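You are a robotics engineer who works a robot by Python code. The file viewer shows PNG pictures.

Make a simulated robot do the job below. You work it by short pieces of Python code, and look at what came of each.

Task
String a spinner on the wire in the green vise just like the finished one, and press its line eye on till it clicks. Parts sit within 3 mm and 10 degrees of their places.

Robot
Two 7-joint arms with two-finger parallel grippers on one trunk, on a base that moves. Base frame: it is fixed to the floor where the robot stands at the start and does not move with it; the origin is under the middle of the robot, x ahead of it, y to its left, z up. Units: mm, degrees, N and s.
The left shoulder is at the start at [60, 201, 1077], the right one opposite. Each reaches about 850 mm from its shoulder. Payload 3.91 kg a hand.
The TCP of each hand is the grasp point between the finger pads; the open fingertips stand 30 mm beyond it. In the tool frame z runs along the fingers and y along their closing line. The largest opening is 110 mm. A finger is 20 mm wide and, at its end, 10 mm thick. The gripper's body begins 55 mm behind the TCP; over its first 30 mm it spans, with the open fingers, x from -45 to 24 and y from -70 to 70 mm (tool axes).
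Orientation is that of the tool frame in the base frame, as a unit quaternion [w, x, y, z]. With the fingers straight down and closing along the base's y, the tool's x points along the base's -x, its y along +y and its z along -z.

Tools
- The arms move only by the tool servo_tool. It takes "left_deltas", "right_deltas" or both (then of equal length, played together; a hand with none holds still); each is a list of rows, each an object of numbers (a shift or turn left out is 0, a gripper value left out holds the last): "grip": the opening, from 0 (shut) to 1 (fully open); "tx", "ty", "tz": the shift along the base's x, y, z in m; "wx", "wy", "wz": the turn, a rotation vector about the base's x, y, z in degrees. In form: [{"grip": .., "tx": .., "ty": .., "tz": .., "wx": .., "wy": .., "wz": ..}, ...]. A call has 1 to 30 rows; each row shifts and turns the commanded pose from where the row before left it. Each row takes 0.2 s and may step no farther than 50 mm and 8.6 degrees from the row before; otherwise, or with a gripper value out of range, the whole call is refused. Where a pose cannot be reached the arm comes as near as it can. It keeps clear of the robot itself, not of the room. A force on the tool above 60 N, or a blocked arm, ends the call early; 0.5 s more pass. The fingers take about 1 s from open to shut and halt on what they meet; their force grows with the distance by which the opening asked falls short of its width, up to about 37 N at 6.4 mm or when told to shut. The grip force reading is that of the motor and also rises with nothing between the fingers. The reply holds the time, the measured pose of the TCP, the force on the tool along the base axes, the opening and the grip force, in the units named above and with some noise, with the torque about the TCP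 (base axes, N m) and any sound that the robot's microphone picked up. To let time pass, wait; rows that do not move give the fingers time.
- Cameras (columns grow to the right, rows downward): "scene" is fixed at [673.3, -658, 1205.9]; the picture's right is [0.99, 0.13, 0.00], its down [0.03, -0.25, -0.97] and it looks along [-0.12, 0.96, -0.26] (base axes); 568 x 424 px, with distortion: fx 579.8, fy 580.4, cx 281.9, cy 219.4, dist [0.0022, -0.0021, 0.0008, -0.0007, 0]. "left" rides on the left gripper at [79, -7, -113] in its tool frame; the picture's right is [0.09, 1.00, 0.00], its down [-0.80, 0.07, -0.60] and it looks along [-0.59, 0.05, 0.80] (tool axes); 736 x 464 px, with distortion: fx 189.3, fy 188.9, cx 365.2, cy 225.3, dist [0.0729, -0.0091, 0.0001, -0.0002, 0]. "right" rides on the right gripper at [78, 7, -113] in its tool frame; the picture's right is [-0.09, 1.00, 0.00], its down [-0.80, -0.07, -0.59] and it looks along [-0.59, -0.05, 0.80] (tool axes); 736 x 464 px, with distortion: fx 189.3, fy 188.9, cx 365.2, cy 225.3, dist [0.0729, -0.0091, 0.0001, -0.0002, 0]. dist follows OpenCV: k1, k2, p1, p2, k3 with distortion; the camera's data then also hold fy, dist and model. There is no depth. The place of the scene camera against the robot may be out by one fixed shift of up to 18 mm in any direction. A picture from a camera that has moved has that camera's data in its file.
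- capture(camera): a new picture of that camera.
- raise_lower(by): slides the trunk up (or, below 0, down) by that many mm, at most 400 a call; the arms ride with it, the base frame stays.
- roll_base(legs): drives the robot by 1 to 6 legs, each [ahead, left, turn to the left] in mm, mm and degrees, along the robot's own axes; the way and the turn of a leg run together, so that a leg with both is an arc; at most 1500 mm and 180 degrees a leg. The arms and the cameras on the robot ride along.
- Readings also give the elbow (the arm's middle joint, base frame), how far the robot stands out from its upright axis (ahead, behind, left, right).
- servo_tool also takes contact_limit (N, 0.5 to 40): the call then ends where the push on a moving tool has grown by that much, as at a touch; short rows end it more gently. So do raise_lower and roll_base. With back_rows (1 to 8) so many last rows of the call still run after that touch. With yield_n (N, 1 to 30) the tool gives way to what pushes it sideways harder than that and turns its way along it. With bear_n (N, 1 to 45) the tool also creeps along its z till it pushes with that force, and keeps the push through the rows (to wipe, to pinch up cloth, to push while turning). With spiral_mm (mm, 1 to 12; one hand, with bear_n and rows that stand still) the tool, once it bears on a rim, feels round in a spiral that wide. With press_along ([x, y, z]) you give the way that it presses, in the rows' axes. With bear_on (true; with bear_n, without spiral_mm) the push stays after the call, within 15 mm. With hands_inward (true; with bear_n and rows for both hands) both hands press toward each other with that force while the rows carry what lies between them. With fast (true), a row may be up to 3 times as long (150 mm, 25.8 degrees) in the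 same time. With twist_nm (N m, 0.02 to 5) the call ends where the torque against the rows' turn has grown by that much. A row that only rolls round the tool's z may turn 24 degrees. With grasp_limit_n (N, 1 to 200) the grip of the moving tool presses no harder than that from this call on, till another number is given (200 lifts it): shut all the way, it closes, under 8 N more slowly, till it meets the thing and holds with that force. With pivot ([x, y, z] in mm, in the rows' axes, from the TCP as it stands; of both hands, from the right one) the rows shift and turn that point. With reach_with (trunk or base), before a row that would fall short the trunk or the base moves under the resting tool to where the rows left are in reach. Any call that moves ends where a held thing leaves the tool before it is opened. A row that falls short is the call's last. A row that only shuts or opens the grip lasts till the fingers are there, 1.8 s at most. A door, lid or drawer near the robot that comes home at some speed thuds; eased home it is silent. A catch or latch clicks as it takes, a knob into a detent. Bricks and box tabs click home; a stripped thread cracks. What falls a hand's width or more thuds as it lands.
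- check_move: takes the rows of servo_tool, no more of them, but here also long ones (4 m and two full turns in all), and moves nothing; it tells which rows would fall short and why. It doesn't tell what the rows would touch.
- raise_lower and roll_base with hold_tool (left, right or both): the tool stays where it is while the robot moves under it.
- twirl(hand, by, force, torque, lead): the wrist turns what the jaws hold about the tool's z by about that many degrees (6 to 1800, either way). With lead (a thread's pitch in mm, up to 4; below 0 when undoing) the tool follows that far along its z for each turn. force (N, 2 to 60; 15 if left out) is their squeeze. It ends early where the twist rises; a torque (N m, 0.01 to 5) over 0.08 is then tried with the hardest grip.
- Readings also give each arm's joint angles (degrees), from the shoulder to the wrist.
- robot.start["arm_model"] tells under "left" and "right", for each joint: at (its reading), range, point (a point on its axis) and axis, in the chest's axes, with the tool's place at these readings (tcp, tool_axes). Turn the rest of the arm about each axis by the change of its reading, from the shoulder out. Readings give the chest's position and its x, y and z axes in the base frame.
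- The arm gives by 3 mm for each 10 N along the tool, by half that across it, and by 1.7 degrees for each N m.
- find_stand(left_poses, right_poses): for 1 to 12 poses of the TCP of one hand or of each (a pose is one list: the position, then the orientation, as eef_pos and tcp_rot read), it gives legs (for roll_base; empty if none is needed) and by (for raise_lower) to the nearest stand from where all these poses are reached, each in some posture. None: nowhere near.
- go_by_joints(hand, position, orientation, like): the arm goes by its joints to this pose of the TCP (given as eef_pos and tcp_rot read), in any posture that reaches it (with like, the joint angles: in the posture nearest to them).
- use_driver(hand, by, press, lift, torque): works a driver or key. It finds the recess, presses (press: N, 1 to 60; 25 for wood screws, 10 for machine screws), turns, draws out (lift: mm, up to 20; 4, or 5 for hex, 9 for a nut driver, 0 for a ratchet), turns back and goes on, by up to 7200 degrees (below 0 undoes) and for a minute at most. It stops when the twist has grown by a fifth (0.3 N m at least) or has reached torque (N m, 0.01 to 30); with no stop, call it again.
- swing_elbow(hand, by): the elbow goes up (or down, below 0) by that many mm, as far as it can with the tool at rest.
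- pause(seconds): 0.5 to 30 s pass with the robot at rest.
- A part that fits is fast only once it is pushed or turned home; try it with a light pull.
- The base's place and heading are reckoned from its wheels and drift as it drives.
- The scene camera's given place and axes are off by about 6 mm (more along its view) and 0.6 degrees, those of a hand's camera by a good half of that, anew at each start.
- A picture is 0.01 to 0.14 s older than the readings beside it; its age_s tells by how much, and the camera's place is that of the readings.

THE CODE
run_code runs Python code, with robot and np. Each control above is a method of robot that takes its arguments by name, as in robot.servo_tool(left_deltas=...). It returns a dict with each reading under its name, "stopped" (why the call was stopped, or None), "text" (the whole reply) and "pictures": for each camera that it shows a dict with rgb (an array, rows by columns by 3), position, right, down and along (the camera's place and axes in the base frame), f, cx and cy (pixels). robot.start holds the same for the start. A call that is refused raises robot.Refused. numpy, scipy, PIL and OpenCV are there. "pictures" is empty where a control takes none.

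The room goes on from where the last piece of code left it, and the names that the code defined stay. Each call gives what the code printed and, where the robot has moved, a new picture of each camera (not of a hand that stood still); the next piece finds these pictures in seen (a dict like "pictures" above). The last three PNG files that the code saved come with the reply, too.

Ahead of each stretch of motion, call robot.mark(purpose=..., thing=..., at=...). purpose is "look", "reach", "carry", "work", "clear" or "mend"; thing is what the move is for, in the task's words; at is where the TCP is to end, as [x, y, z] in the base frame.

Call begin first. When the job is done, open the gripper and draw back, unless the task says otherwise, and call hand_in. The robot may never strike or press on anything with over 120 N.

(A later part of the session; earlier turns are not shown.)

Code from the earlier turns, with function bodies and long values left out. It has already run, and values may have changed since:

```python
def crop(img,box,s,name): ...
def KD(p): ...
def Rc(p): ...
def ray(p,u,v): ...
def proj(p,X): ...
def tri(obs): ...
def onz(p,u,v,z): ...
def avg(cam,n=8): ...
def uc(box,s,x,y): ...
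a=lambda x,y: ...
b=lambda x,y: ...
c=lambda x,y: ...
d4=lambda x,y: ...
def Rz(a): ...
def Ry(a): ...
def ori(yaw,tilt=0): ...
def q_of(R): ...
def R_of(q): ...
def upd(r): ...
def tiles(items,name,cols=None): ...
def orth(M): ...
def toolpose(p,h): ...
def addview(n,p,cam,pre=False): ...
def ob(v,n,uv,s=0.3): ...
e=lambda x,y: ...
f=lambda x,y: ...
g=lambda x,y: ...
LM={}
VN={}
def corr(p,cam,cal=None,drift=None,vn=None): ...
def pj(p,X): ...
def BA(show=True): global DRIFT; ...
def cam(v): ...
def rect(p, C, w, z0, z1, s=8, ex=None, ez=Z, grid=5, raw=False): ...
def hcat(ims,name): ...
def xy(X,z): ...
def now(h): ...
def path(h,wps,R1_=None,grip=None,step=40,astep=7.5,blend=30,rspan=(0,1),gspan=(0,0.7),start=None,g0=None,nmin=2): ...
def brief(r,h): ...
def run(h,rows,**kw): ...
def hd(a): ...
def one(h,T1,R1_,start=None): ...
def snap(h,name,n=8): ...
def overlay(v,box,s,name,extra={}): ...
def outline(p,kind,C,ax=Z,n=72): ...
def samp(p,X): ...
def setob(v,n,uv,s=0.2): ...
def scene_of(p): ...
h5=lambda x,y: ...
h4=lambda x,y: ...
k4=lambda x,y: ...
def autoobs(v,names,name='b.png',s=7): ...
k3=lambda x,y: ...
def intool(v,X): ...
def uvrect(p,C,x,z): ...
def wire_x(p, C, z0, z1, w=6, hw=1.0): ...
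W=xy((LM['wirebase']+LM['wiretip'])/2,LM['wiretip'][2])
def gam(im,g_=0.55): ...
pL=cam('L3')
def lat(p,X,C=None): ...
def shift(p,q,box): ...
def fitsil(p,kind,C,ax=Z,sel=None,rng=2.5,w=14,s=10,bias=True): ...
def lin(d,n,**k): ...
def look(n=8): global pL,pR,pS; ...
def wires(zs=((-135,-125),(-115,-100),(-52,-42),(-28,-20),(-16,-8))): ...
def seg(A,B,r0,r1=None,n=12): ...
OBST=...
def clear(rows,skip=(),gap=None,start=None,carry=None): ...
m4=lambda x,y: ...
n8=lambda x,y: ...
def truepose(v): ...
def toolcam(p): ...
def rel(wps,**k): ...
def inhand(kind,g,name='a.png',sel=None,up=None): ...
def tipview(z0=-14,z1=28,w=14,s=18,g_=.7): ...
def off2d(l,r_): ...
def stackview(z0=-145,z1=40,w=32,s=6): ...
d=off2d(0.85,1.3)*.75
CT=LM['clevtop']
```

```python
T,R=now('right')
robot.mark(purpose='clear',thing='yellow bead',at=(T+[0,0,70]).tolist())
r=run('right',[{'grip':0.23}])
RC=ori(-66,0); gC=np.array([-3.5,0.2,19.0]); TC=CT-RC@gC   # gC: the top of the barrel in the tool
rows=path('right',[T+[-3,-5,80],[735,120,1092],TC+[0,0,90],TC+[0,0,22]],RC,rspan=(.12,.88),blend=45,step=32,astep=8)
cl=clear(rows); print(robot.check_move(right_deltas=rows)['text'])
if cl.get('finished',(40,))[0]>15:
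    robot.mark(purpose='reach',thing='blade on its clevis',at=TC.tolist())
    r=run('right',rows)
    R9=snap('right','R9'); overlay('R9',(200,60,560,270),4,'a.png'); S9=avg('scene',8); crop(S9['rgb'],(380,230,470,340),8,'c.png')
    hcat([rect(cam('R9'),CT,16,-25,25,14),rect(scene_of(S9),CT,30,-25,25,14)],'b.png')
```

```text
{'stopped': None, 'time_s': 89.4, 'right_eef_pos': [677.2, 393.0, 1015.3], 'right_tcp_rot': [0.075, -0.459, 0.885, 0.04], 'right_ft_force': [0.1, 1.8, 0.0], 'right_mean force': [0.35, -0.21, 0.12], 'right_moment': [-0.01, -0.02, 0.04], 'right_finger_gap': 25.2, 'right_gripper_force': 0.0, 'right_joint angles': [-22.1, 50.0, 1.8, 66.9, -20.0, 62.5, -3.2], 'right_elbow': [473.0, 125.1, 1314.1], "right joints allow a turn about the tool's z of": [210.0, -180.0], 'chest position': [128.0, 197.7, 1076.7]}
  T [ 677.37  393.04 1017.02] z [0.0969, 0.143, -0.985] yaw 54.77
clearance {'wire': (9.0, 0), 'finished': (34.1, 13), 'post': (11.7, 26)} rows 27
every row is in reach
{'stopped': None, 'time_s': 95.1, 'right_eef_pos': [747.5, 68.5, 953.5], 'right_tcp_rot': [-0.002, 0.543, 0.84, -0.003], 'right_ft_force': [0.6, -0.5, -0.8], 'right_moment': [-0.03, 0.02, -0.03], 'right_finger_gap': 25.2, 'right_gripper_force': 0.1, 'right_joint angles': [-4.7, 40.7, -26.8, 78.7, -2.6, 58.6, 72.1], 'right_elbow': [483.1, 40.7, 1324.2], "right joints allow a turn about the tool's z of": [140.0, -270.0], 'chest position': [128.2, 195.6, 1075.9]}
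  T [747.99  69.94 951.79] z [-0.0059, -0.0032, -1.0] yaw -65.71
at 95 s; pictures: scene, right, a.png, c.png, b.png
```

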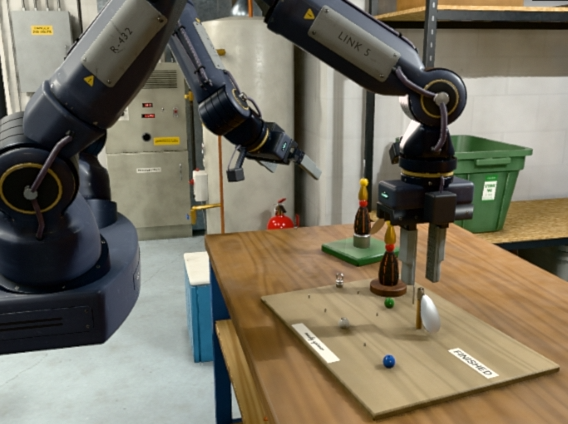

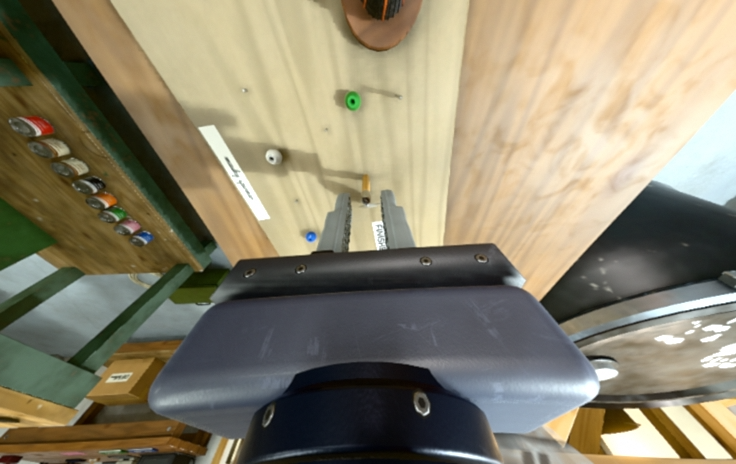

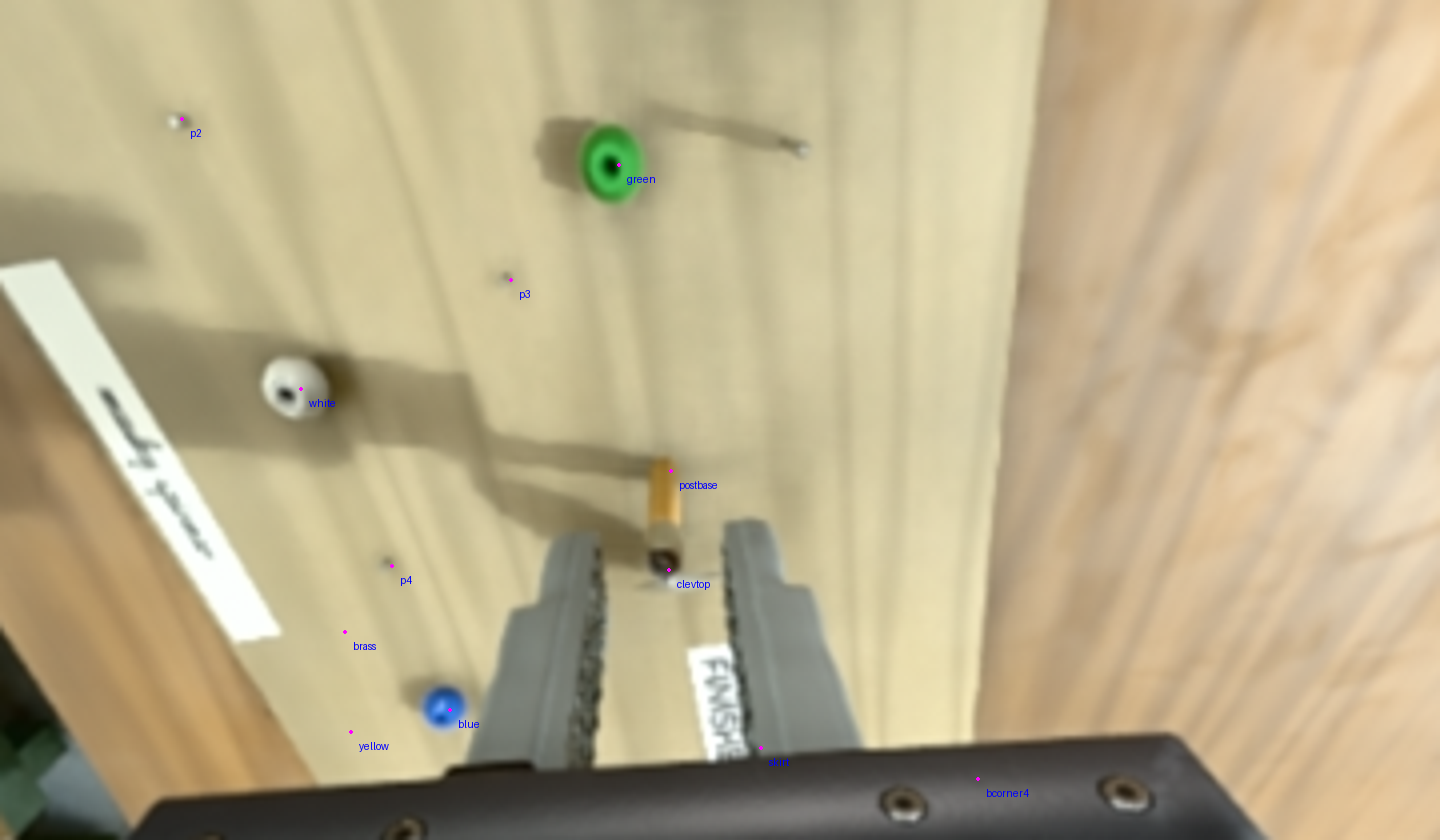

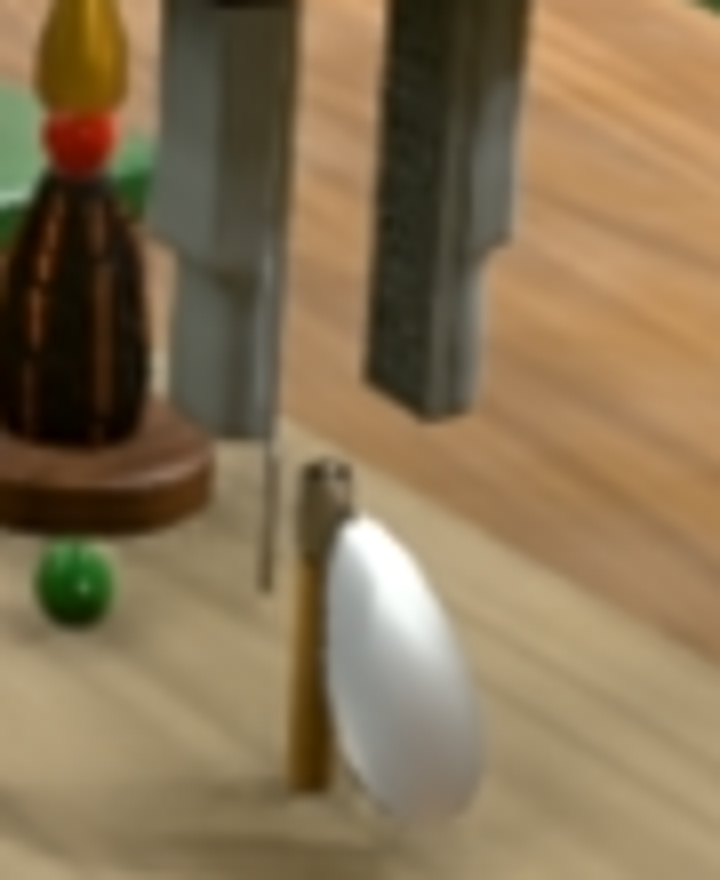

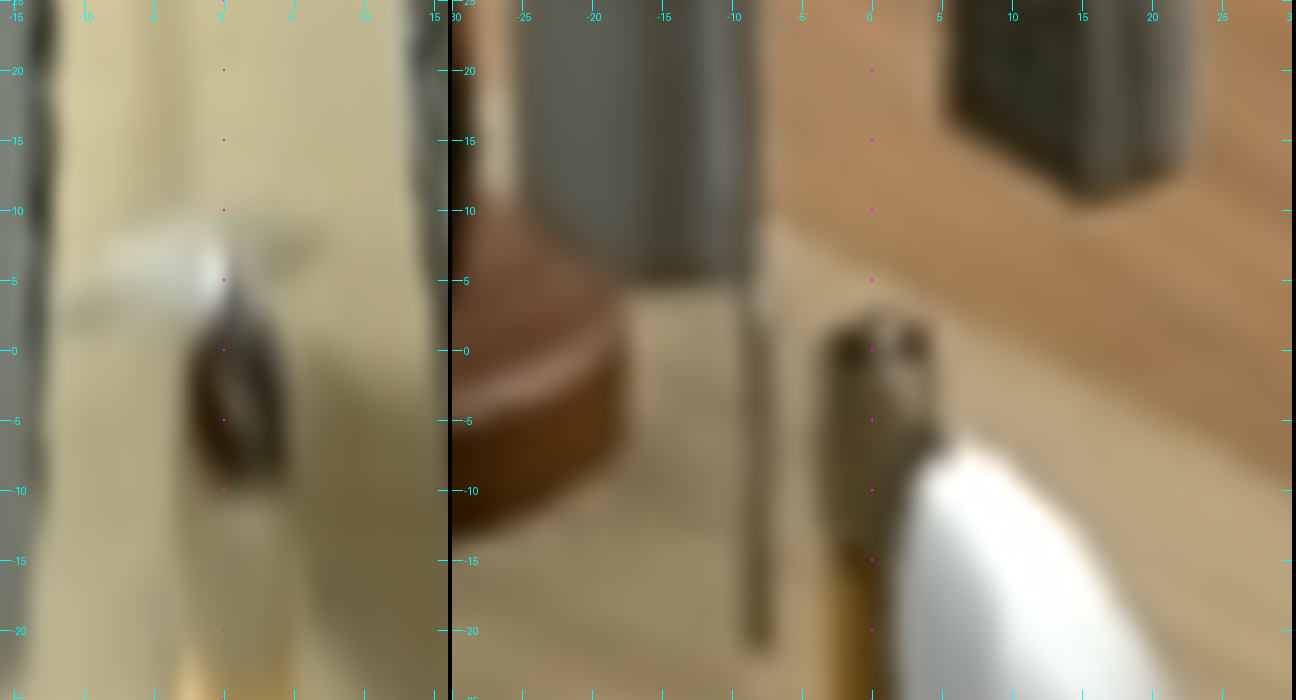

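```python
for k,xy_ in dict(p2=(178,122),p3=(505,278),p4=(387,563),postbase=(661,468)).items(): setob('R9',k,m4(*xy_),0.5)
setob('R9','clevtop',m4(664,561),0.3)
setob('R6','clevtop',uvrect(cam('R6'),CT,-0.9,-0.5),0.4); setob('R3','clevtop',uvrect(cam('R3'),CT,0,0.4),0.5); setob('R2','clevtop',uvrect(cam('R2'),CT,-0.3,0.3),0.4); setob('S','clevtop',uvrect(cam('S'),CT,0.4,0.5),0.3)
BA(False); autoobs('R9',['green','white','blue'],s=12); BA(False)
T,R=truepose('R9'); CT=LM['clevtop']; print(VN['R9'],CT,T,R.T@(CT-T))
d=CT-R@gC-T; print(d)
r=run('right',rel([[d[0],d[1],d[2]*.4],d],step=5,blend=4,grip=0.155),contact_limit=3)
def clevview():
    p=avg('right',8); pt=toolcam(p)
    hcat([rect(pt,[0,0,19],22,-20,20,16,ex=np.array([0,-1.,0]),ez=np.array([-1.,0,0])),rect(corr(avg('scene',8),'scene'),CT,24,-25,15,16)],'a.png')
clevview()
```

```text
R9 green [ 0.29 -0.28  0.01] [352.34 100.84] -0.43
R9 white [ 0.25 -0.29  0.04] [273.63 156.56] 0.13
R9 blue [-0.42 -0.06  0.08] [310.65 236.28] -0.6
[ 0.77  0.03  1.32 -0.   -0.04  0.01] [750.3   66.3  913.34] [748.87  69.97 953.12] [-3.9   0.03 39.79]
[ -0.09  -0.5  -20.79]
{'stopped': None, 'time_s': 97.5, 'right_eef_pos': [749.2, 68.6, 931.7], 'right_tcp_rot': [-0.001, 0.542, 0.84, 0.0], 'right_ft_force': [-0.2, 1.2, -0.8], 'right_moment': [-0.02, 0.01, 0.01], 'right_finger_gap': 16.4, 'right_gripper_force': 0.1, 'right_joint angles': [-3.7, 42.5, -26.5, 79.5, -2.1, 55.5, 71.7], 'right_elbow': [494.5, 40.4, 1315.2], "right joints allow a turn about the tool's z of": [140.0, -270.0], 'chest position': [128.2, 195.6, 1075.9]}
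  T [748.68  69.39 932.68] z [-0.0002, -0.0011, -1.0] yaw -65.67
at 98 s; pictures: scene, right, b.png, a.png
```

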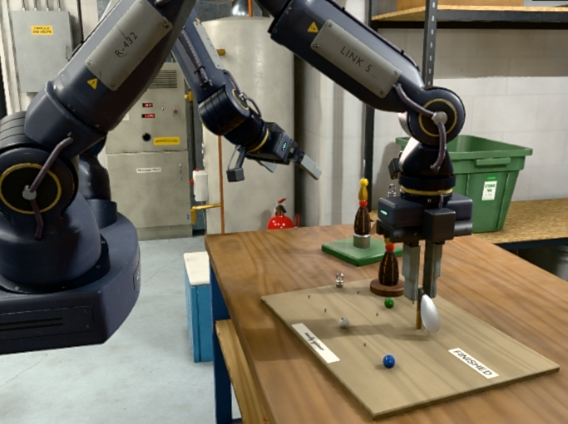

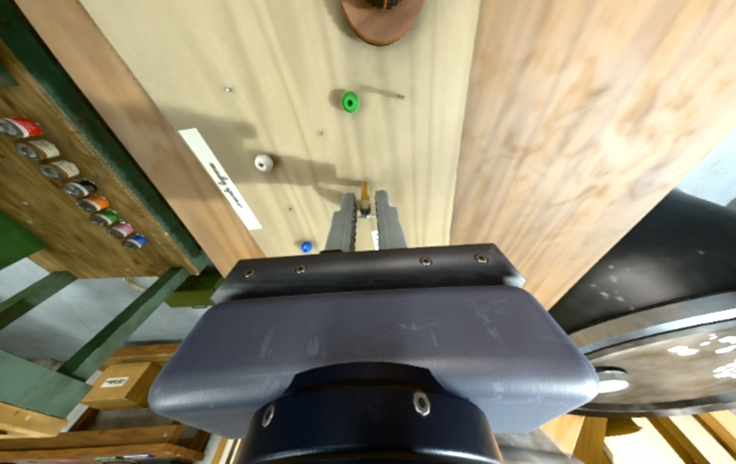

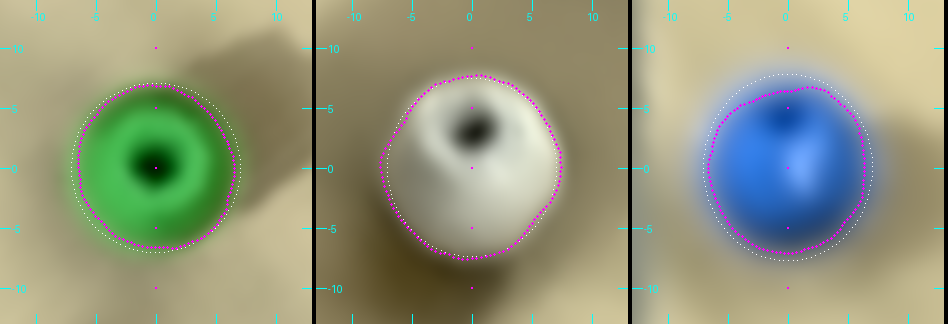

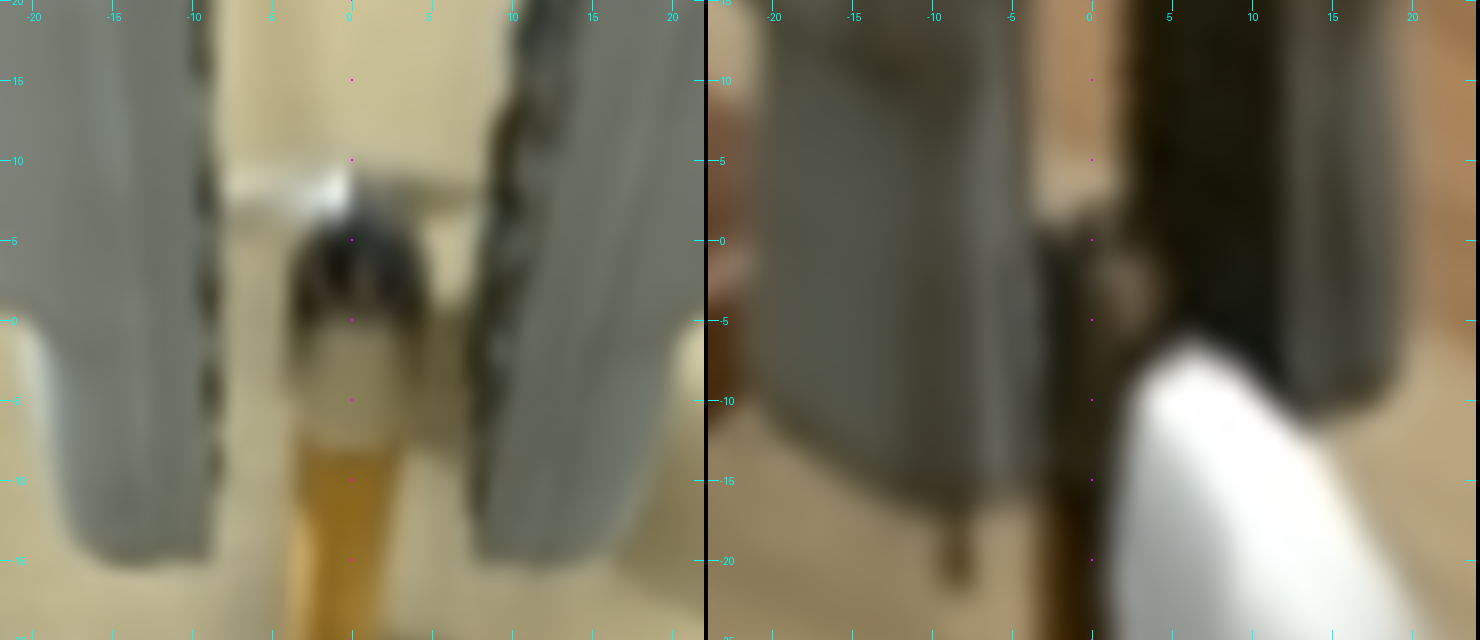

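```python
T0,R=now('right')
r=run('right',lin(-0.5*R[:,1]+[0,0,.5],1)+[{'grip':0.0}],grasp_limit_n=15); clevview()
```

```text
{'stopped': None, 'time_s': 98.6, 'right_eef_pos': [748.4, 68.4, 933.2], 'right_tcp_rot': [-0.002, 0.542, 0.84, -0.001], 'right_ft_force': [-1.2, 0.4, 1.2], 'right_moment': [0.01, 0.05, 0.01], 'right_finger_gap': 8.2, 'right_gripper_force': 22.8, 'right_joint angles': [-3.7, 42.3, -26.5, 79.6, -2.1, 55.8, 71.6], 'right_elbow': [492.4, 39.1, 1316.2], "right joints allow a turn about the tool's z of": [140.0, -270.0], 'chest position': [128.2, 195.7, 1075.9]}
  T [749.17  69.1  933.71] z [-0.0045, -0.0004, -1.0] yaw -65.62
at 99 s; pictures: scene, right, a.png
```

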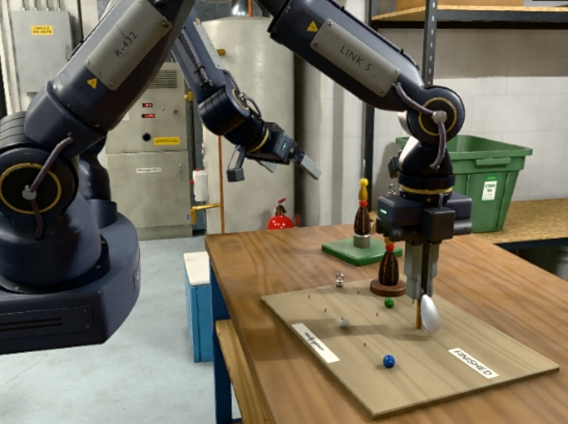

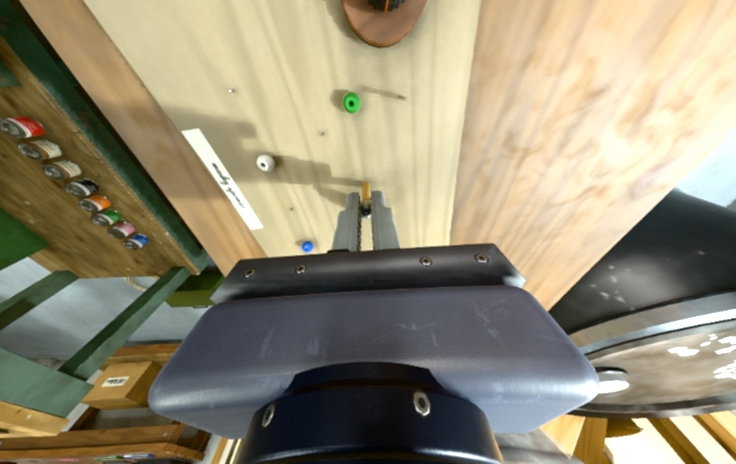

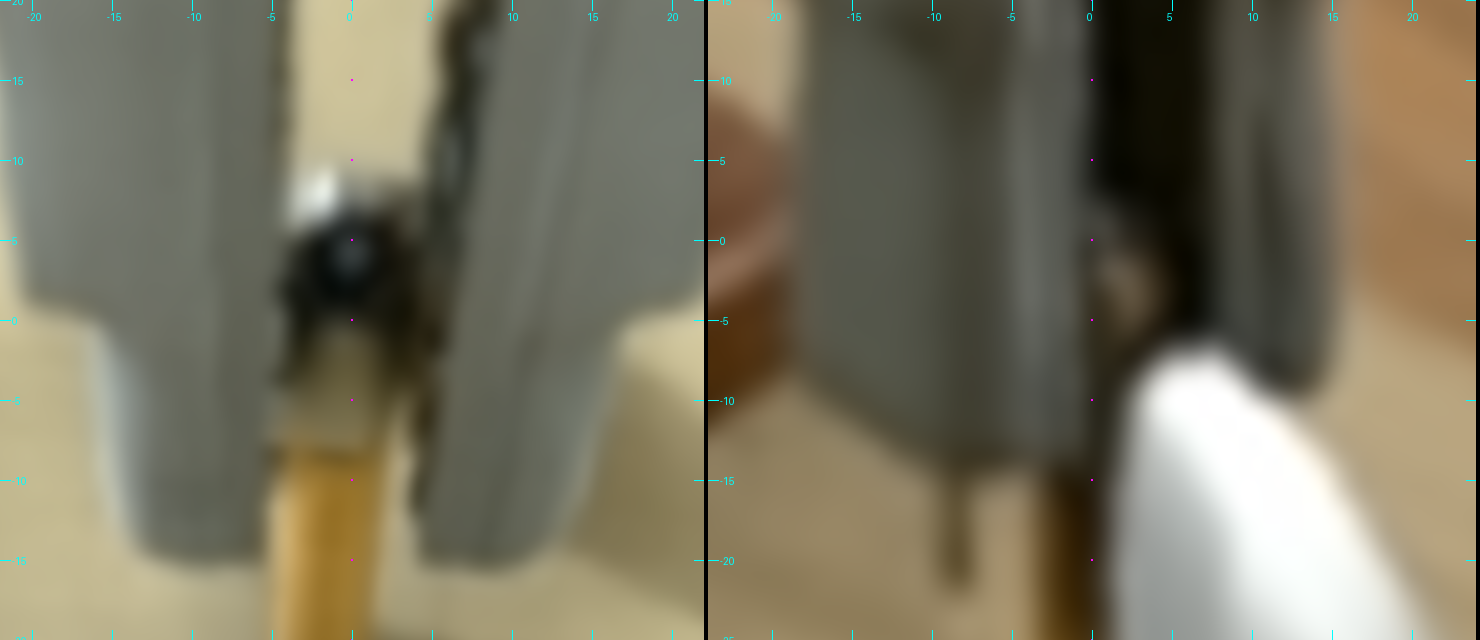

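```python
WR=np.array([677.3,394.2,W[2]]); gCb=np.array([-3.0,0.2,33.5]); RW=ori(131,0); TW=WR-RW@gCb+[0,0,10]
robot.mark(purpose='carry',thing='blade on its clevis',at=(TW-[0,0,43]).tolist())
r=run('right',lin([-0.2,0,24],6),contact_limit=7)
OBST['post']=seg(xy(CT,858),CT+[0,0,2],4)
def spin(rows,ang,i0,i1):
    n=i1-i0; w=np.minimum(1,np.minimum(np.arange(1,n+1),np.arange(n,0,-1))/3.); w=w/w.sum()*ang
    for i,a_ in zip(range(i0,i1),w): rows[i]['wz']+=float(a_)
    print('max turn',np.abs(w).max()); return rows
if not r['stopped']:
    T,R=now('right'); T=(T+np.array(r['right_eef_pos']))/2
    rows=spin(path('right',[xy(T,1112),xy(TW,1115),TW],None,blend=50,step=32,start=(T,R),nmin=30),196.6,0,27)
    cl=clear(rows,carry=((-37,-14,20),(-9,14,68))); ck=robot.check_move(right_deltas=rows)['text']; print(ck)
    if ck=='every row is in reach' and cl.get('finished',(40,))[0]>8:
        r=run('right',rows); look(); wires(((-28,-20),(-16,-8))); tipview(-22,32,15,16)
```

```text
{'stopped': None, 'time_s': 100.2, 'right_eef_pos': [749.5, 68.7, 956.3], 'right_tcp_rot': [-0.002, 0.542, 0.84, -0.001], 'right_ft_force': [0.3, 0.4, -1.0], 'right_moment': [-0.01, 0.0, 0.0], 'right_finger_gap': 8.1, 'right_gripper_force': 22.6, 'right_joint angles': [-4.9, 40.3, -26.9, 78.6, -2.6, 58.9, 72.0], 'right_elbow': [482.4, 38.7, 1325.9], "right joints allow a turn about the tool's z of": [140.0, -270.0], 'chest position': [128.2, 195.6, 1075.9]}
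  T [748.14  67.28 956.44] z [-0.0025, -0.0028, -1.0] yaw -65.74
max turn 7.864
clearance {'finished': (16.8, 14), 'post': (2.8, 3), 'wire': (3.9, 25)} rows 30
every row is in reach
{'stopped': None, 'time_s': 107.3, 'right_eef_pos': [679.1, 392.5, 1074.9], 'right_tcp_rot': [0.0, 0.909, -0.417, 0.001], 'right_ft_force': [0.8, 0.6, 0.0], 'right_moment': [-0.01, 0.01, 0.03], 'right_finger_gap': 8.1, 'right_gripper_force': 23.1, 'right_joint angles': [-20.0, 55.1, 13.9, 48.2, -29.0, 88.1, -77.5], 'right_elbow': [489.5, 139.7, 1292.1], "right joints allow a turn about the tool's z of": [270.0, -100.0], 'chest position': [129.6, 197.7, 1076.4]}
  T [ 678.86  392.35 1075.78] z [0.0022, 0.0012, -1.0] yaw 130.61
L [(-28, -0.9, 2.5, 29.9), (-16, -1.55, 1.8, 12.2)]
R [(-28, -2.75, 2.0, 5.7), (-16, -2.85, 2.4, 3.4)]
at 107 s; pictures: scene, right, a.png
```

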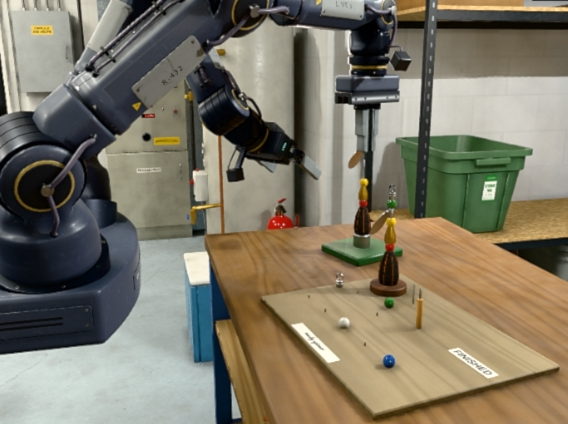

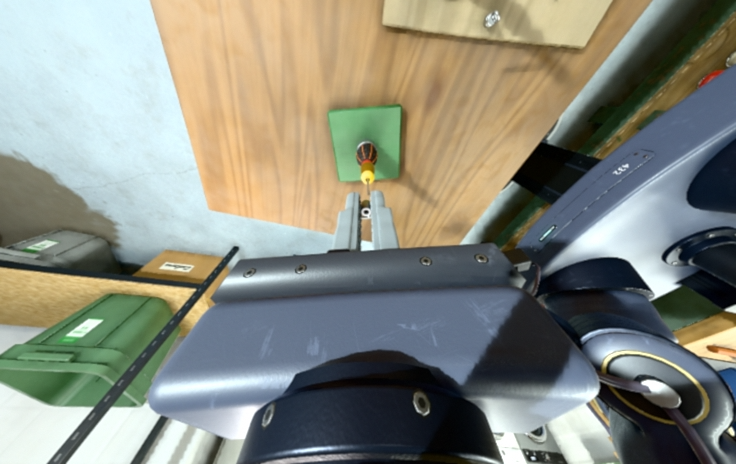

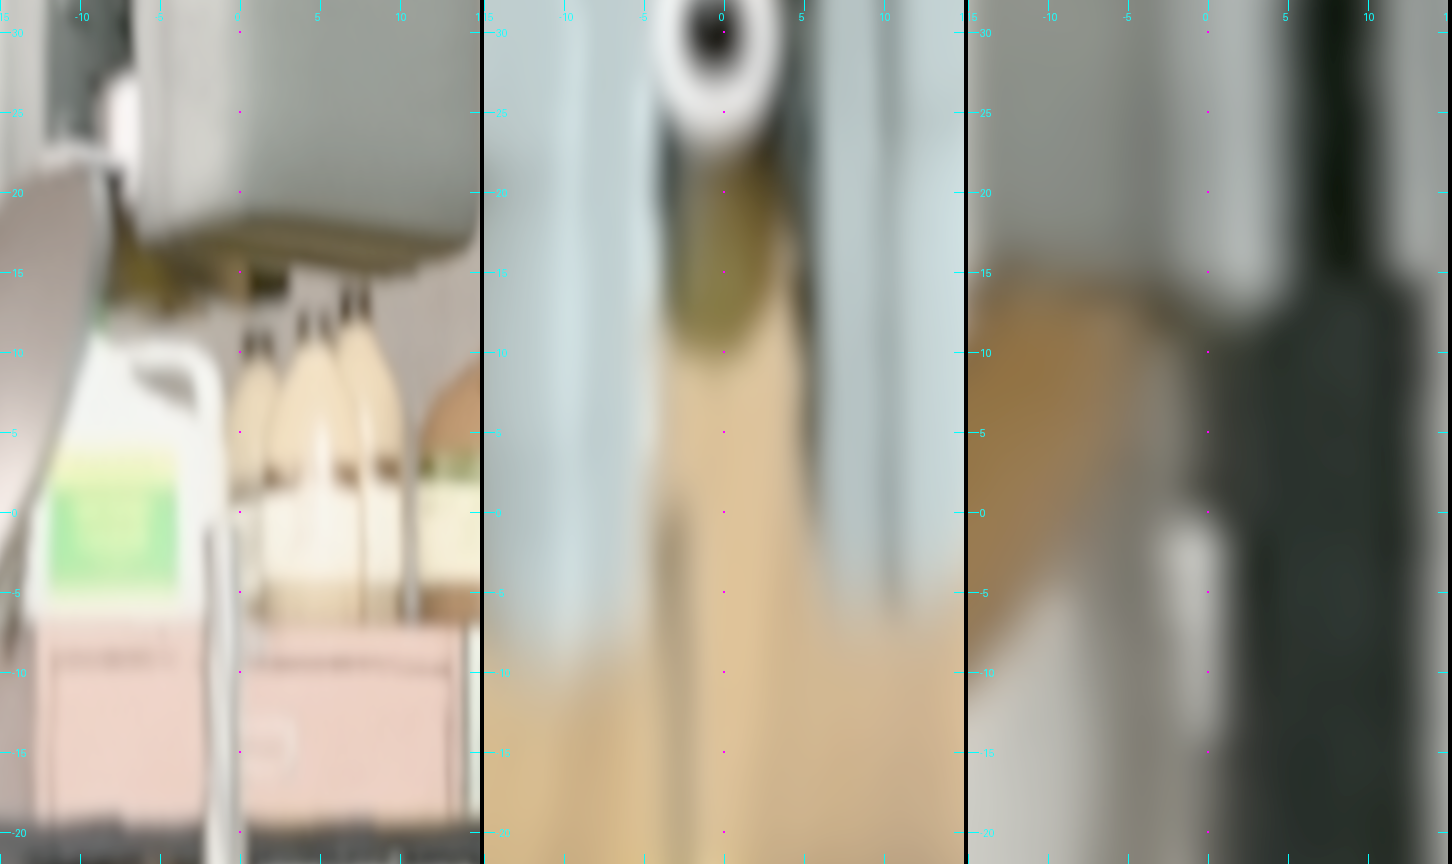

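```python
gam(rect(pL,W,14,5,32,30),.6).save('b.png')
d=off2d(3.0,-2.5); print(d)
r=run('right',lin([d[0],d[1],-9.5],4),contact_limit=4); look(); wires(((-28,-20),(-16,-8))); tipview(-20,24,12,20,.6)
```

```text
[-0.87 -3.06]
{'stopped': None, 'time_s': 108.5, 'right_eef_pos': [678.8, 389.2, 1065.4], 'right_tcp_rot': [0.0, 0.909, -0.417, 0.001], 'right_ft_force': [0.2, 0.4, 0.1], 'right_moment': [0.02, 0.03, 0.0], 'right_finger_gap': 8.1, 'right_gripper_force': 22.7, 'right_joint angles': [-19.3, 54.8, 13.8, 50.5, -29.1, 86.2, -77.2], 'right_elbow': [486.9, 140.3, 1290.8], "right joints allow a turn about the tool's z of": [270.0, -100.0], 'chest position': [129.6, 197.8, 1076.4]}
  T [ 677.59  389.44 1064.34] z [0.0006, 0.0011, -1.0] yaw 130.60
L [(-28, -1.0, 2.5, 31.0), (-16, -1.65, 1.8, 13.8)]
R [(-28, -3.1, 2.5, 4.1), (-16, 2.75, 1.6, 7.8)]
at 109 s; pictures: scene, right, b.png, a.png
```

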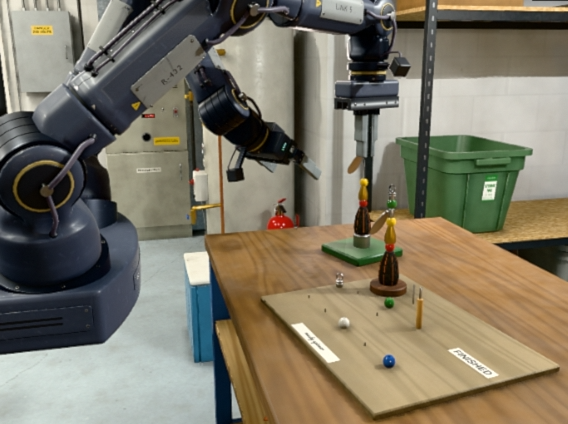

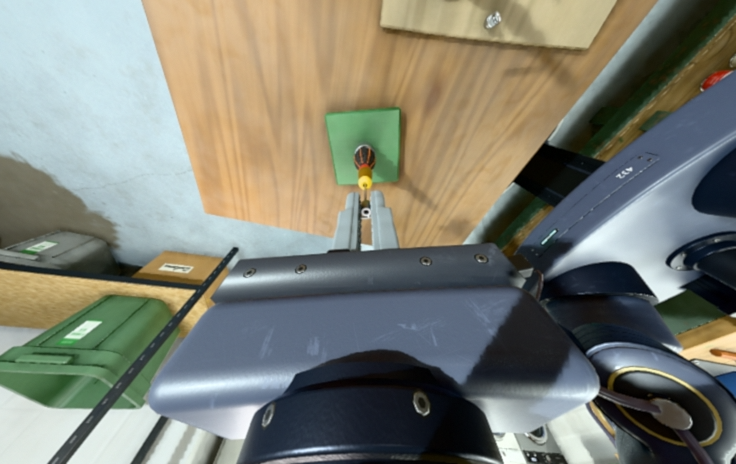

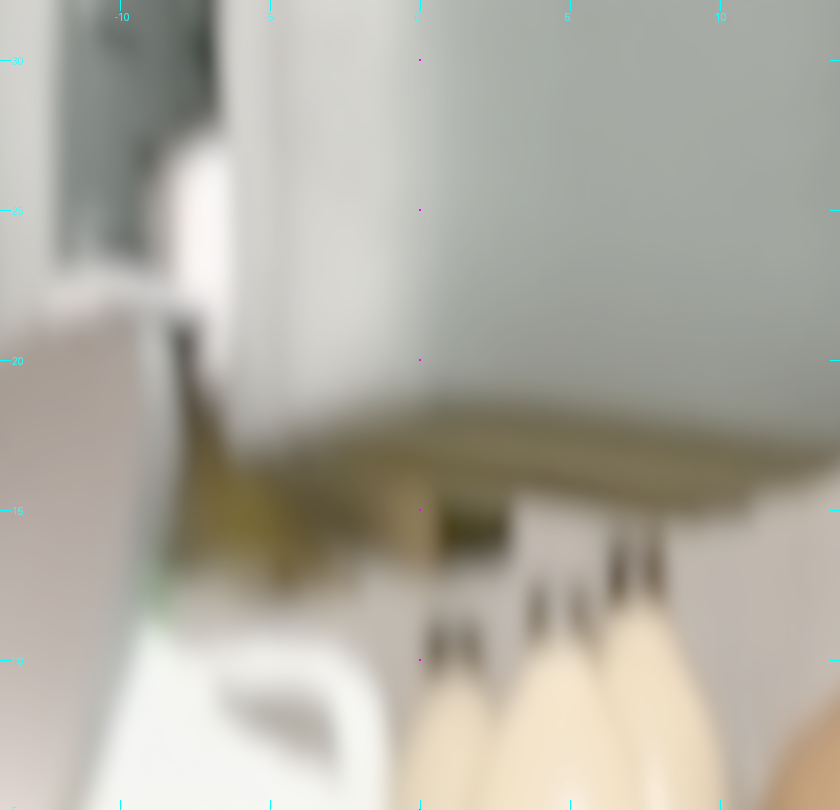

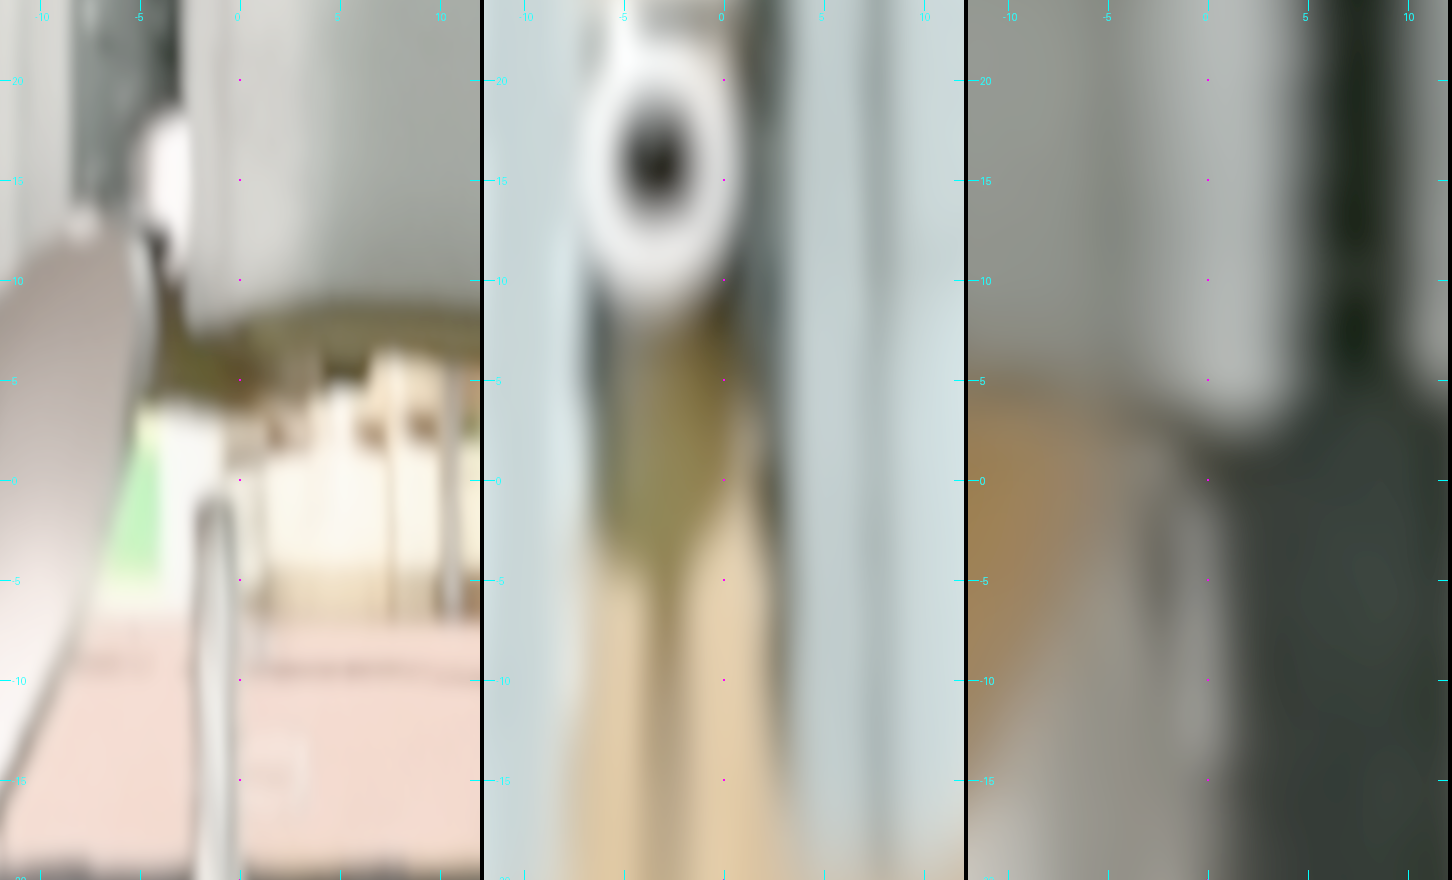

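```python
d=off2d(-0.75,0.35)*.75; print(d)
r=run('right',lin([d[0],d[1],-2.5],2),contact_limit=4); look(); tipview(-20,24,12,20,.6)
```

```text
[-0.06  0.56]
{'stopped': None, 'time_s': 109.2, 'right_eef_pos': [677.8, 389.7, 1063.0], 'right_tcp_rot': [0.0, 0.909, -0.417, 0.001], 'right_ft_force': [-0.6, 0.0, -1.0], 'right_moment': [0.01, -0.01, -0.01], 'right_finger_gap': 8.1, 'right_gripper_force': 22.3, 'right_joint angles': [-19.3, 54.9, 13.8, 50.7, -29.1, 85.9, -77.1], 'right_elbow': [490.9, 136.0, 1292.1], "right joints allow a turn about the tool's z of": [270.0, -100.0], 'chest position': [129.6, 197.8, 1076.4]}
  T [ 678.76  390.2  1062.02] z [0.0012, -0.0004, -1.0] yaw 130.68
at 109 s; pictures: scene, a.png
```

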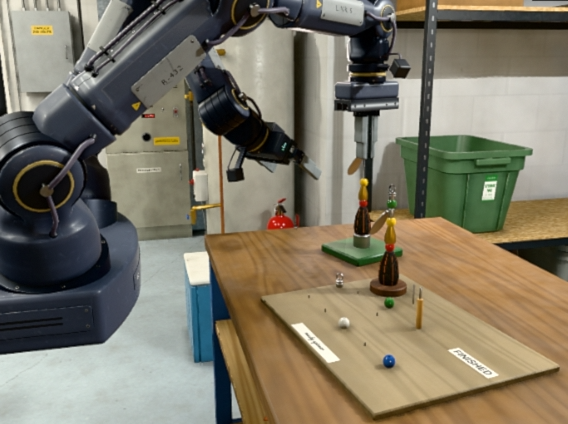

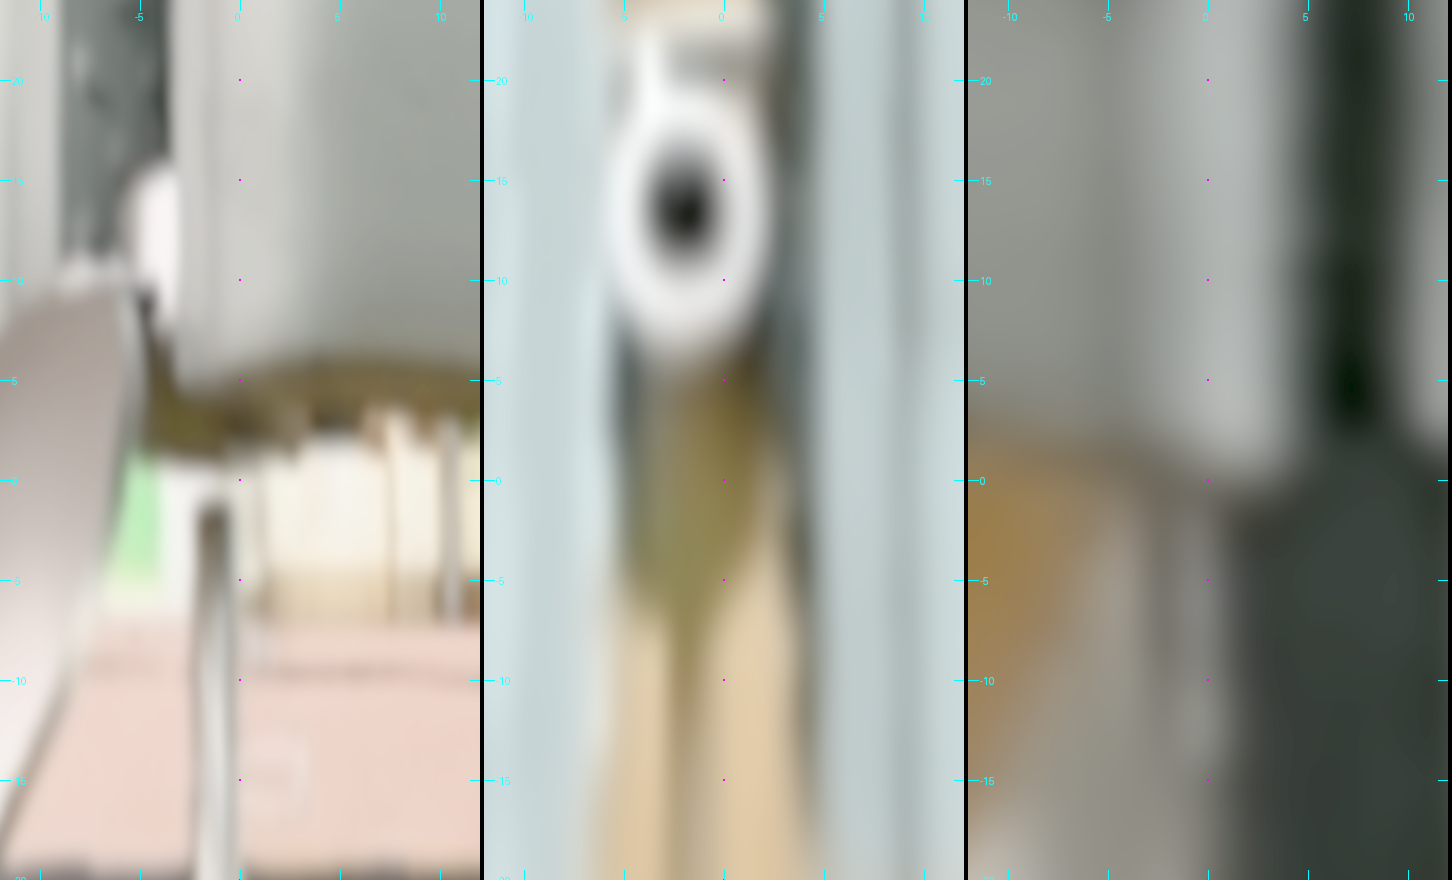

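```python
r=run('right',lin([-0.05,0.15,-1],1)+lin([0,0,-5],5)+lin([0,0,-12],4)+lin([0,0,-16.5],5),contact_limit=6); look(); stackview(w=38)
```

```text
{'stopped': None, 'time_s': 112.6, 'right_eef_pos': [678.7, 391.4, 1027.5], 'right_tcp_rot': [0.0, 0.909, -0.417, 0.001], 'right_ft_force': [0.0, -0.7, -0.1], 'right_moment': [-0.01, 0.0, -0.01], 'right_finger_gap': 8.1, 'right_gripper_force': 23.3, 'right_joint angles': [-18.0, 56.1, 13.3, 54.7, -29.5, 80.7, -76.1], 'right_elbow': [498.1, 138.4, 1283.1], "right joints allow a turn about the tool's z of": [270.0, -100.0], 'chest position': [129.6, 197.8, 1076.4]}
  T [ 676.94  390.05 1028.45] z [0.0016, 0.0004, -1.0] yaw 130.74
at 113 s; pictures: scene, right, a.png
```

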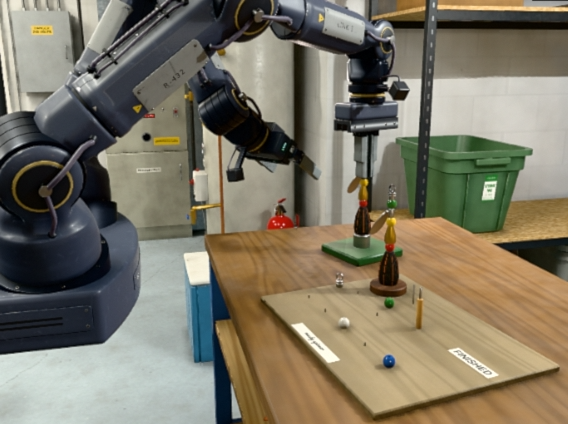

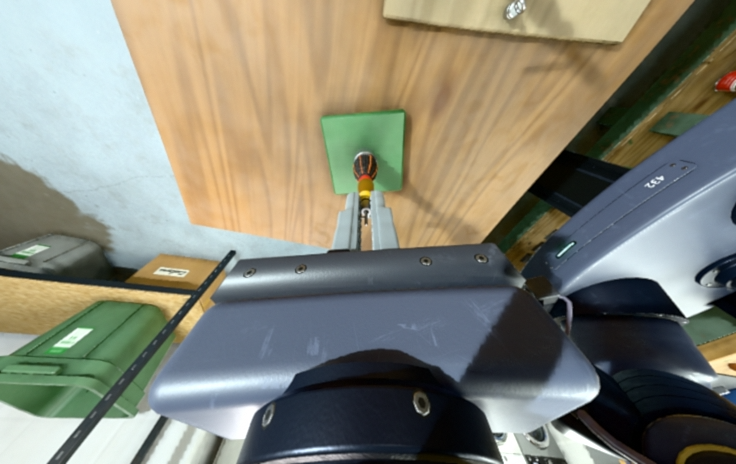

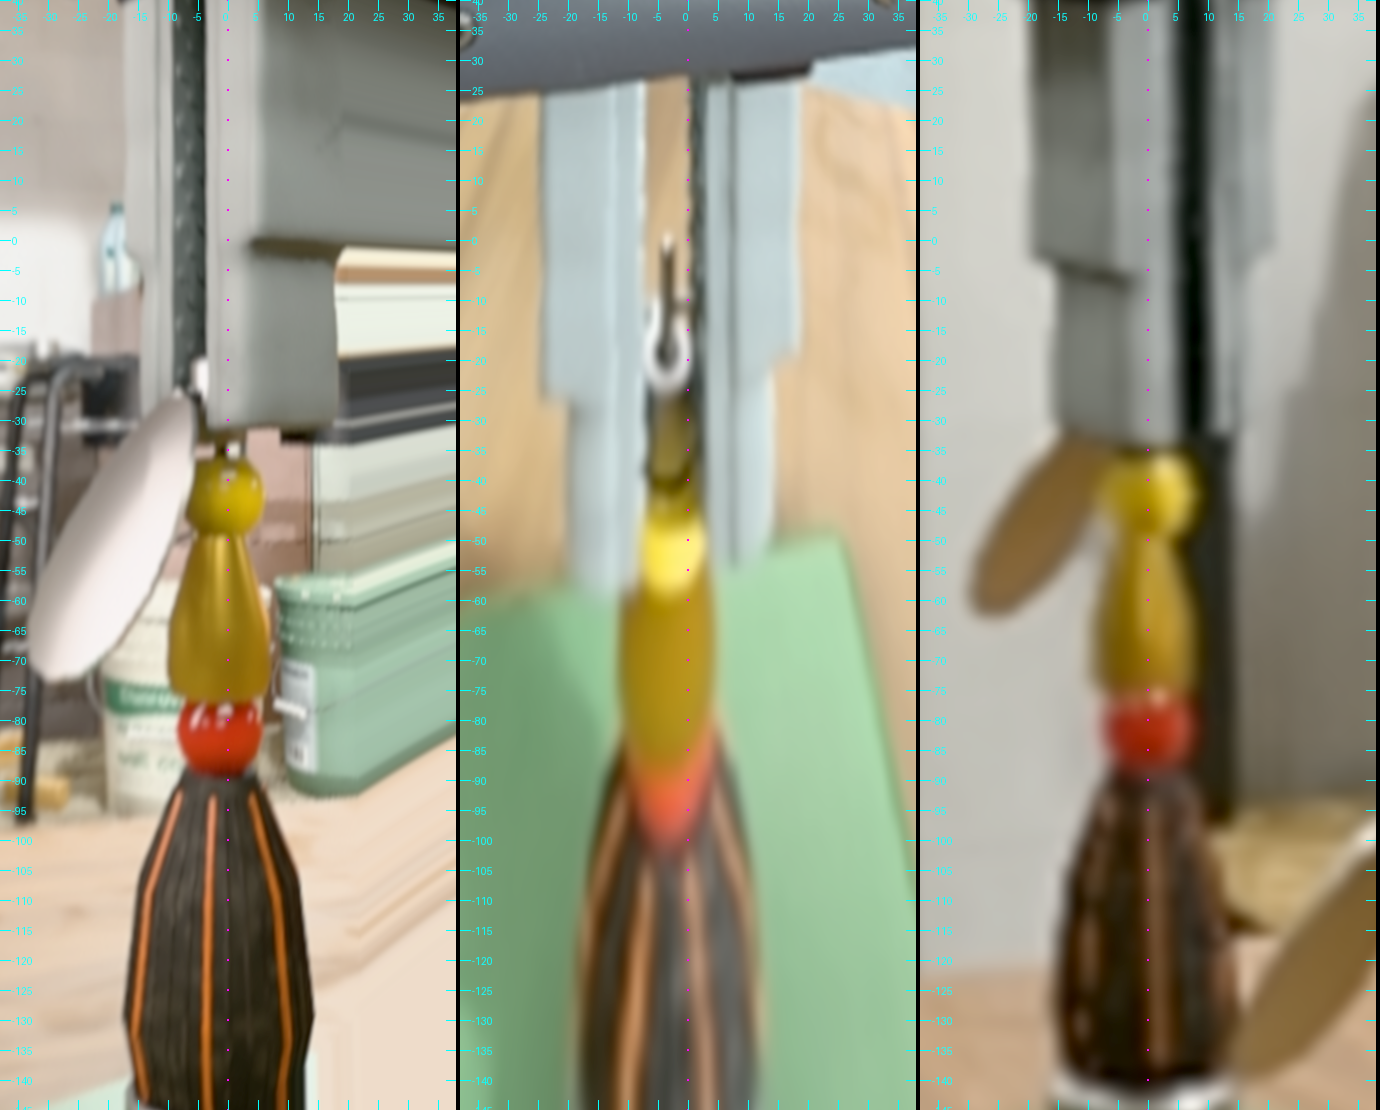

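```python
T,R=now('right')
robot.mark(purpose='clear',thing='blade on its clevis',at=(T+[0,0,60]).tolist())
r=run('right',[{'grip':0.22}]); look(4); stackview(w=38)
gB=np.array([3,0.2,27.2]); RB=ori(85,10); TB=LM['green']-RB@gB
rows=path('right',[T+[0,-3,65],[700,95,1090],TB-60*RB[:,2]-10*hd(85),TB-18*RB[:,2]],RB,rspan=(.1,.6),blend=50,step=32)
cl=clear(rows); ck=robot.check_move(right_deltas=rows)['text']; print(ck)
if ck=='every row is in reach' and cl.get('finished',(40,))[0]>14:
    robot.mark(purpose='reach',thing='green bead',at=TB.tolist())
    r=run('right',rows)
    R10=snap('right','R10'); overlay('R10',(200,60,560,270),4,'c.png')
    autoobs('R10',['green','white','blue'],s=12)
```

```text
{'stopped': None, 'time_s': 113.7, 'right_eef_pos': [678.8, 391.6, 1027.8], 'right_tcp_rot': [0.0, 0.909, -0.417, 0.001], 'right_ft_force': [-0.2, 0.1, 0.5], 'right_mean force': [0.37, 0.13, -0.06], 'right_moment': [-0.01, 0.03, -0.04], 'right_finger_gap': 23.8, 'right_gripper_force': 0.0, 'right_joint angles': [-18.1, 56.2, 13.3, 54.5, -29.5, 80.9, -76.2], 'right_elbow': [499.1, 140.2, 1282.4], "right joints allow a turn about the tool's z of": [270.0, -100.0], 'chest position': [129.6, 197.8, 1076.4]}
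  T [ 677.05  390.17 1028.75] z [0.0008, -0.0003, -1.0] yaw 130.74
clearance {'wire': (5.9, 3), 'finished': (26.5, 21), 'post': (34.6, 18), 'pin': (24.9, 21), 'green': (11.4, 21), 'fblade': (33.9, 21)} rows 22
every row is in reach
{'stopped': None, 'time_s': 118.8, 'right_eef_pos': [715.7, 123.9, 907.8], 'right_tcp_rot': [0.064, -0.673, 0.734, 0.057], 'right_ft_force': [0.4, 0.5, 0.7], 'right_moment': [-0.02, -0.01, -0.05], 'right_finger_gap': 23.8, 'right_gripper_force': 0.0, 'right_joint angles': [12.8, 39.2, 2.8, 89.3, -16.6, 46.3, -65.1], 'right_elbow': [496.4, -21.8, 1305.4], "right joints allow a turn about the tool's z of": [290.0, -130.0], 'chest position': [127.8, 196.6, 1076.3]}
  T [715.44 124.1  907.49] z [0.0156, 0.1725, -0.9849] yaw 84.94
R10 green [-1.55  0.39  0.13] [367.34 193.13] -0.45
R10 white [-1.34  0.5   0.56] [452.71  75.5 ] 0.16
R10 blue [-2.34 -1.37  0.52] [ 299.85 -304.35] -0.0
at 119 s; pictures: scene, right, a.png, c.png, b.png
```

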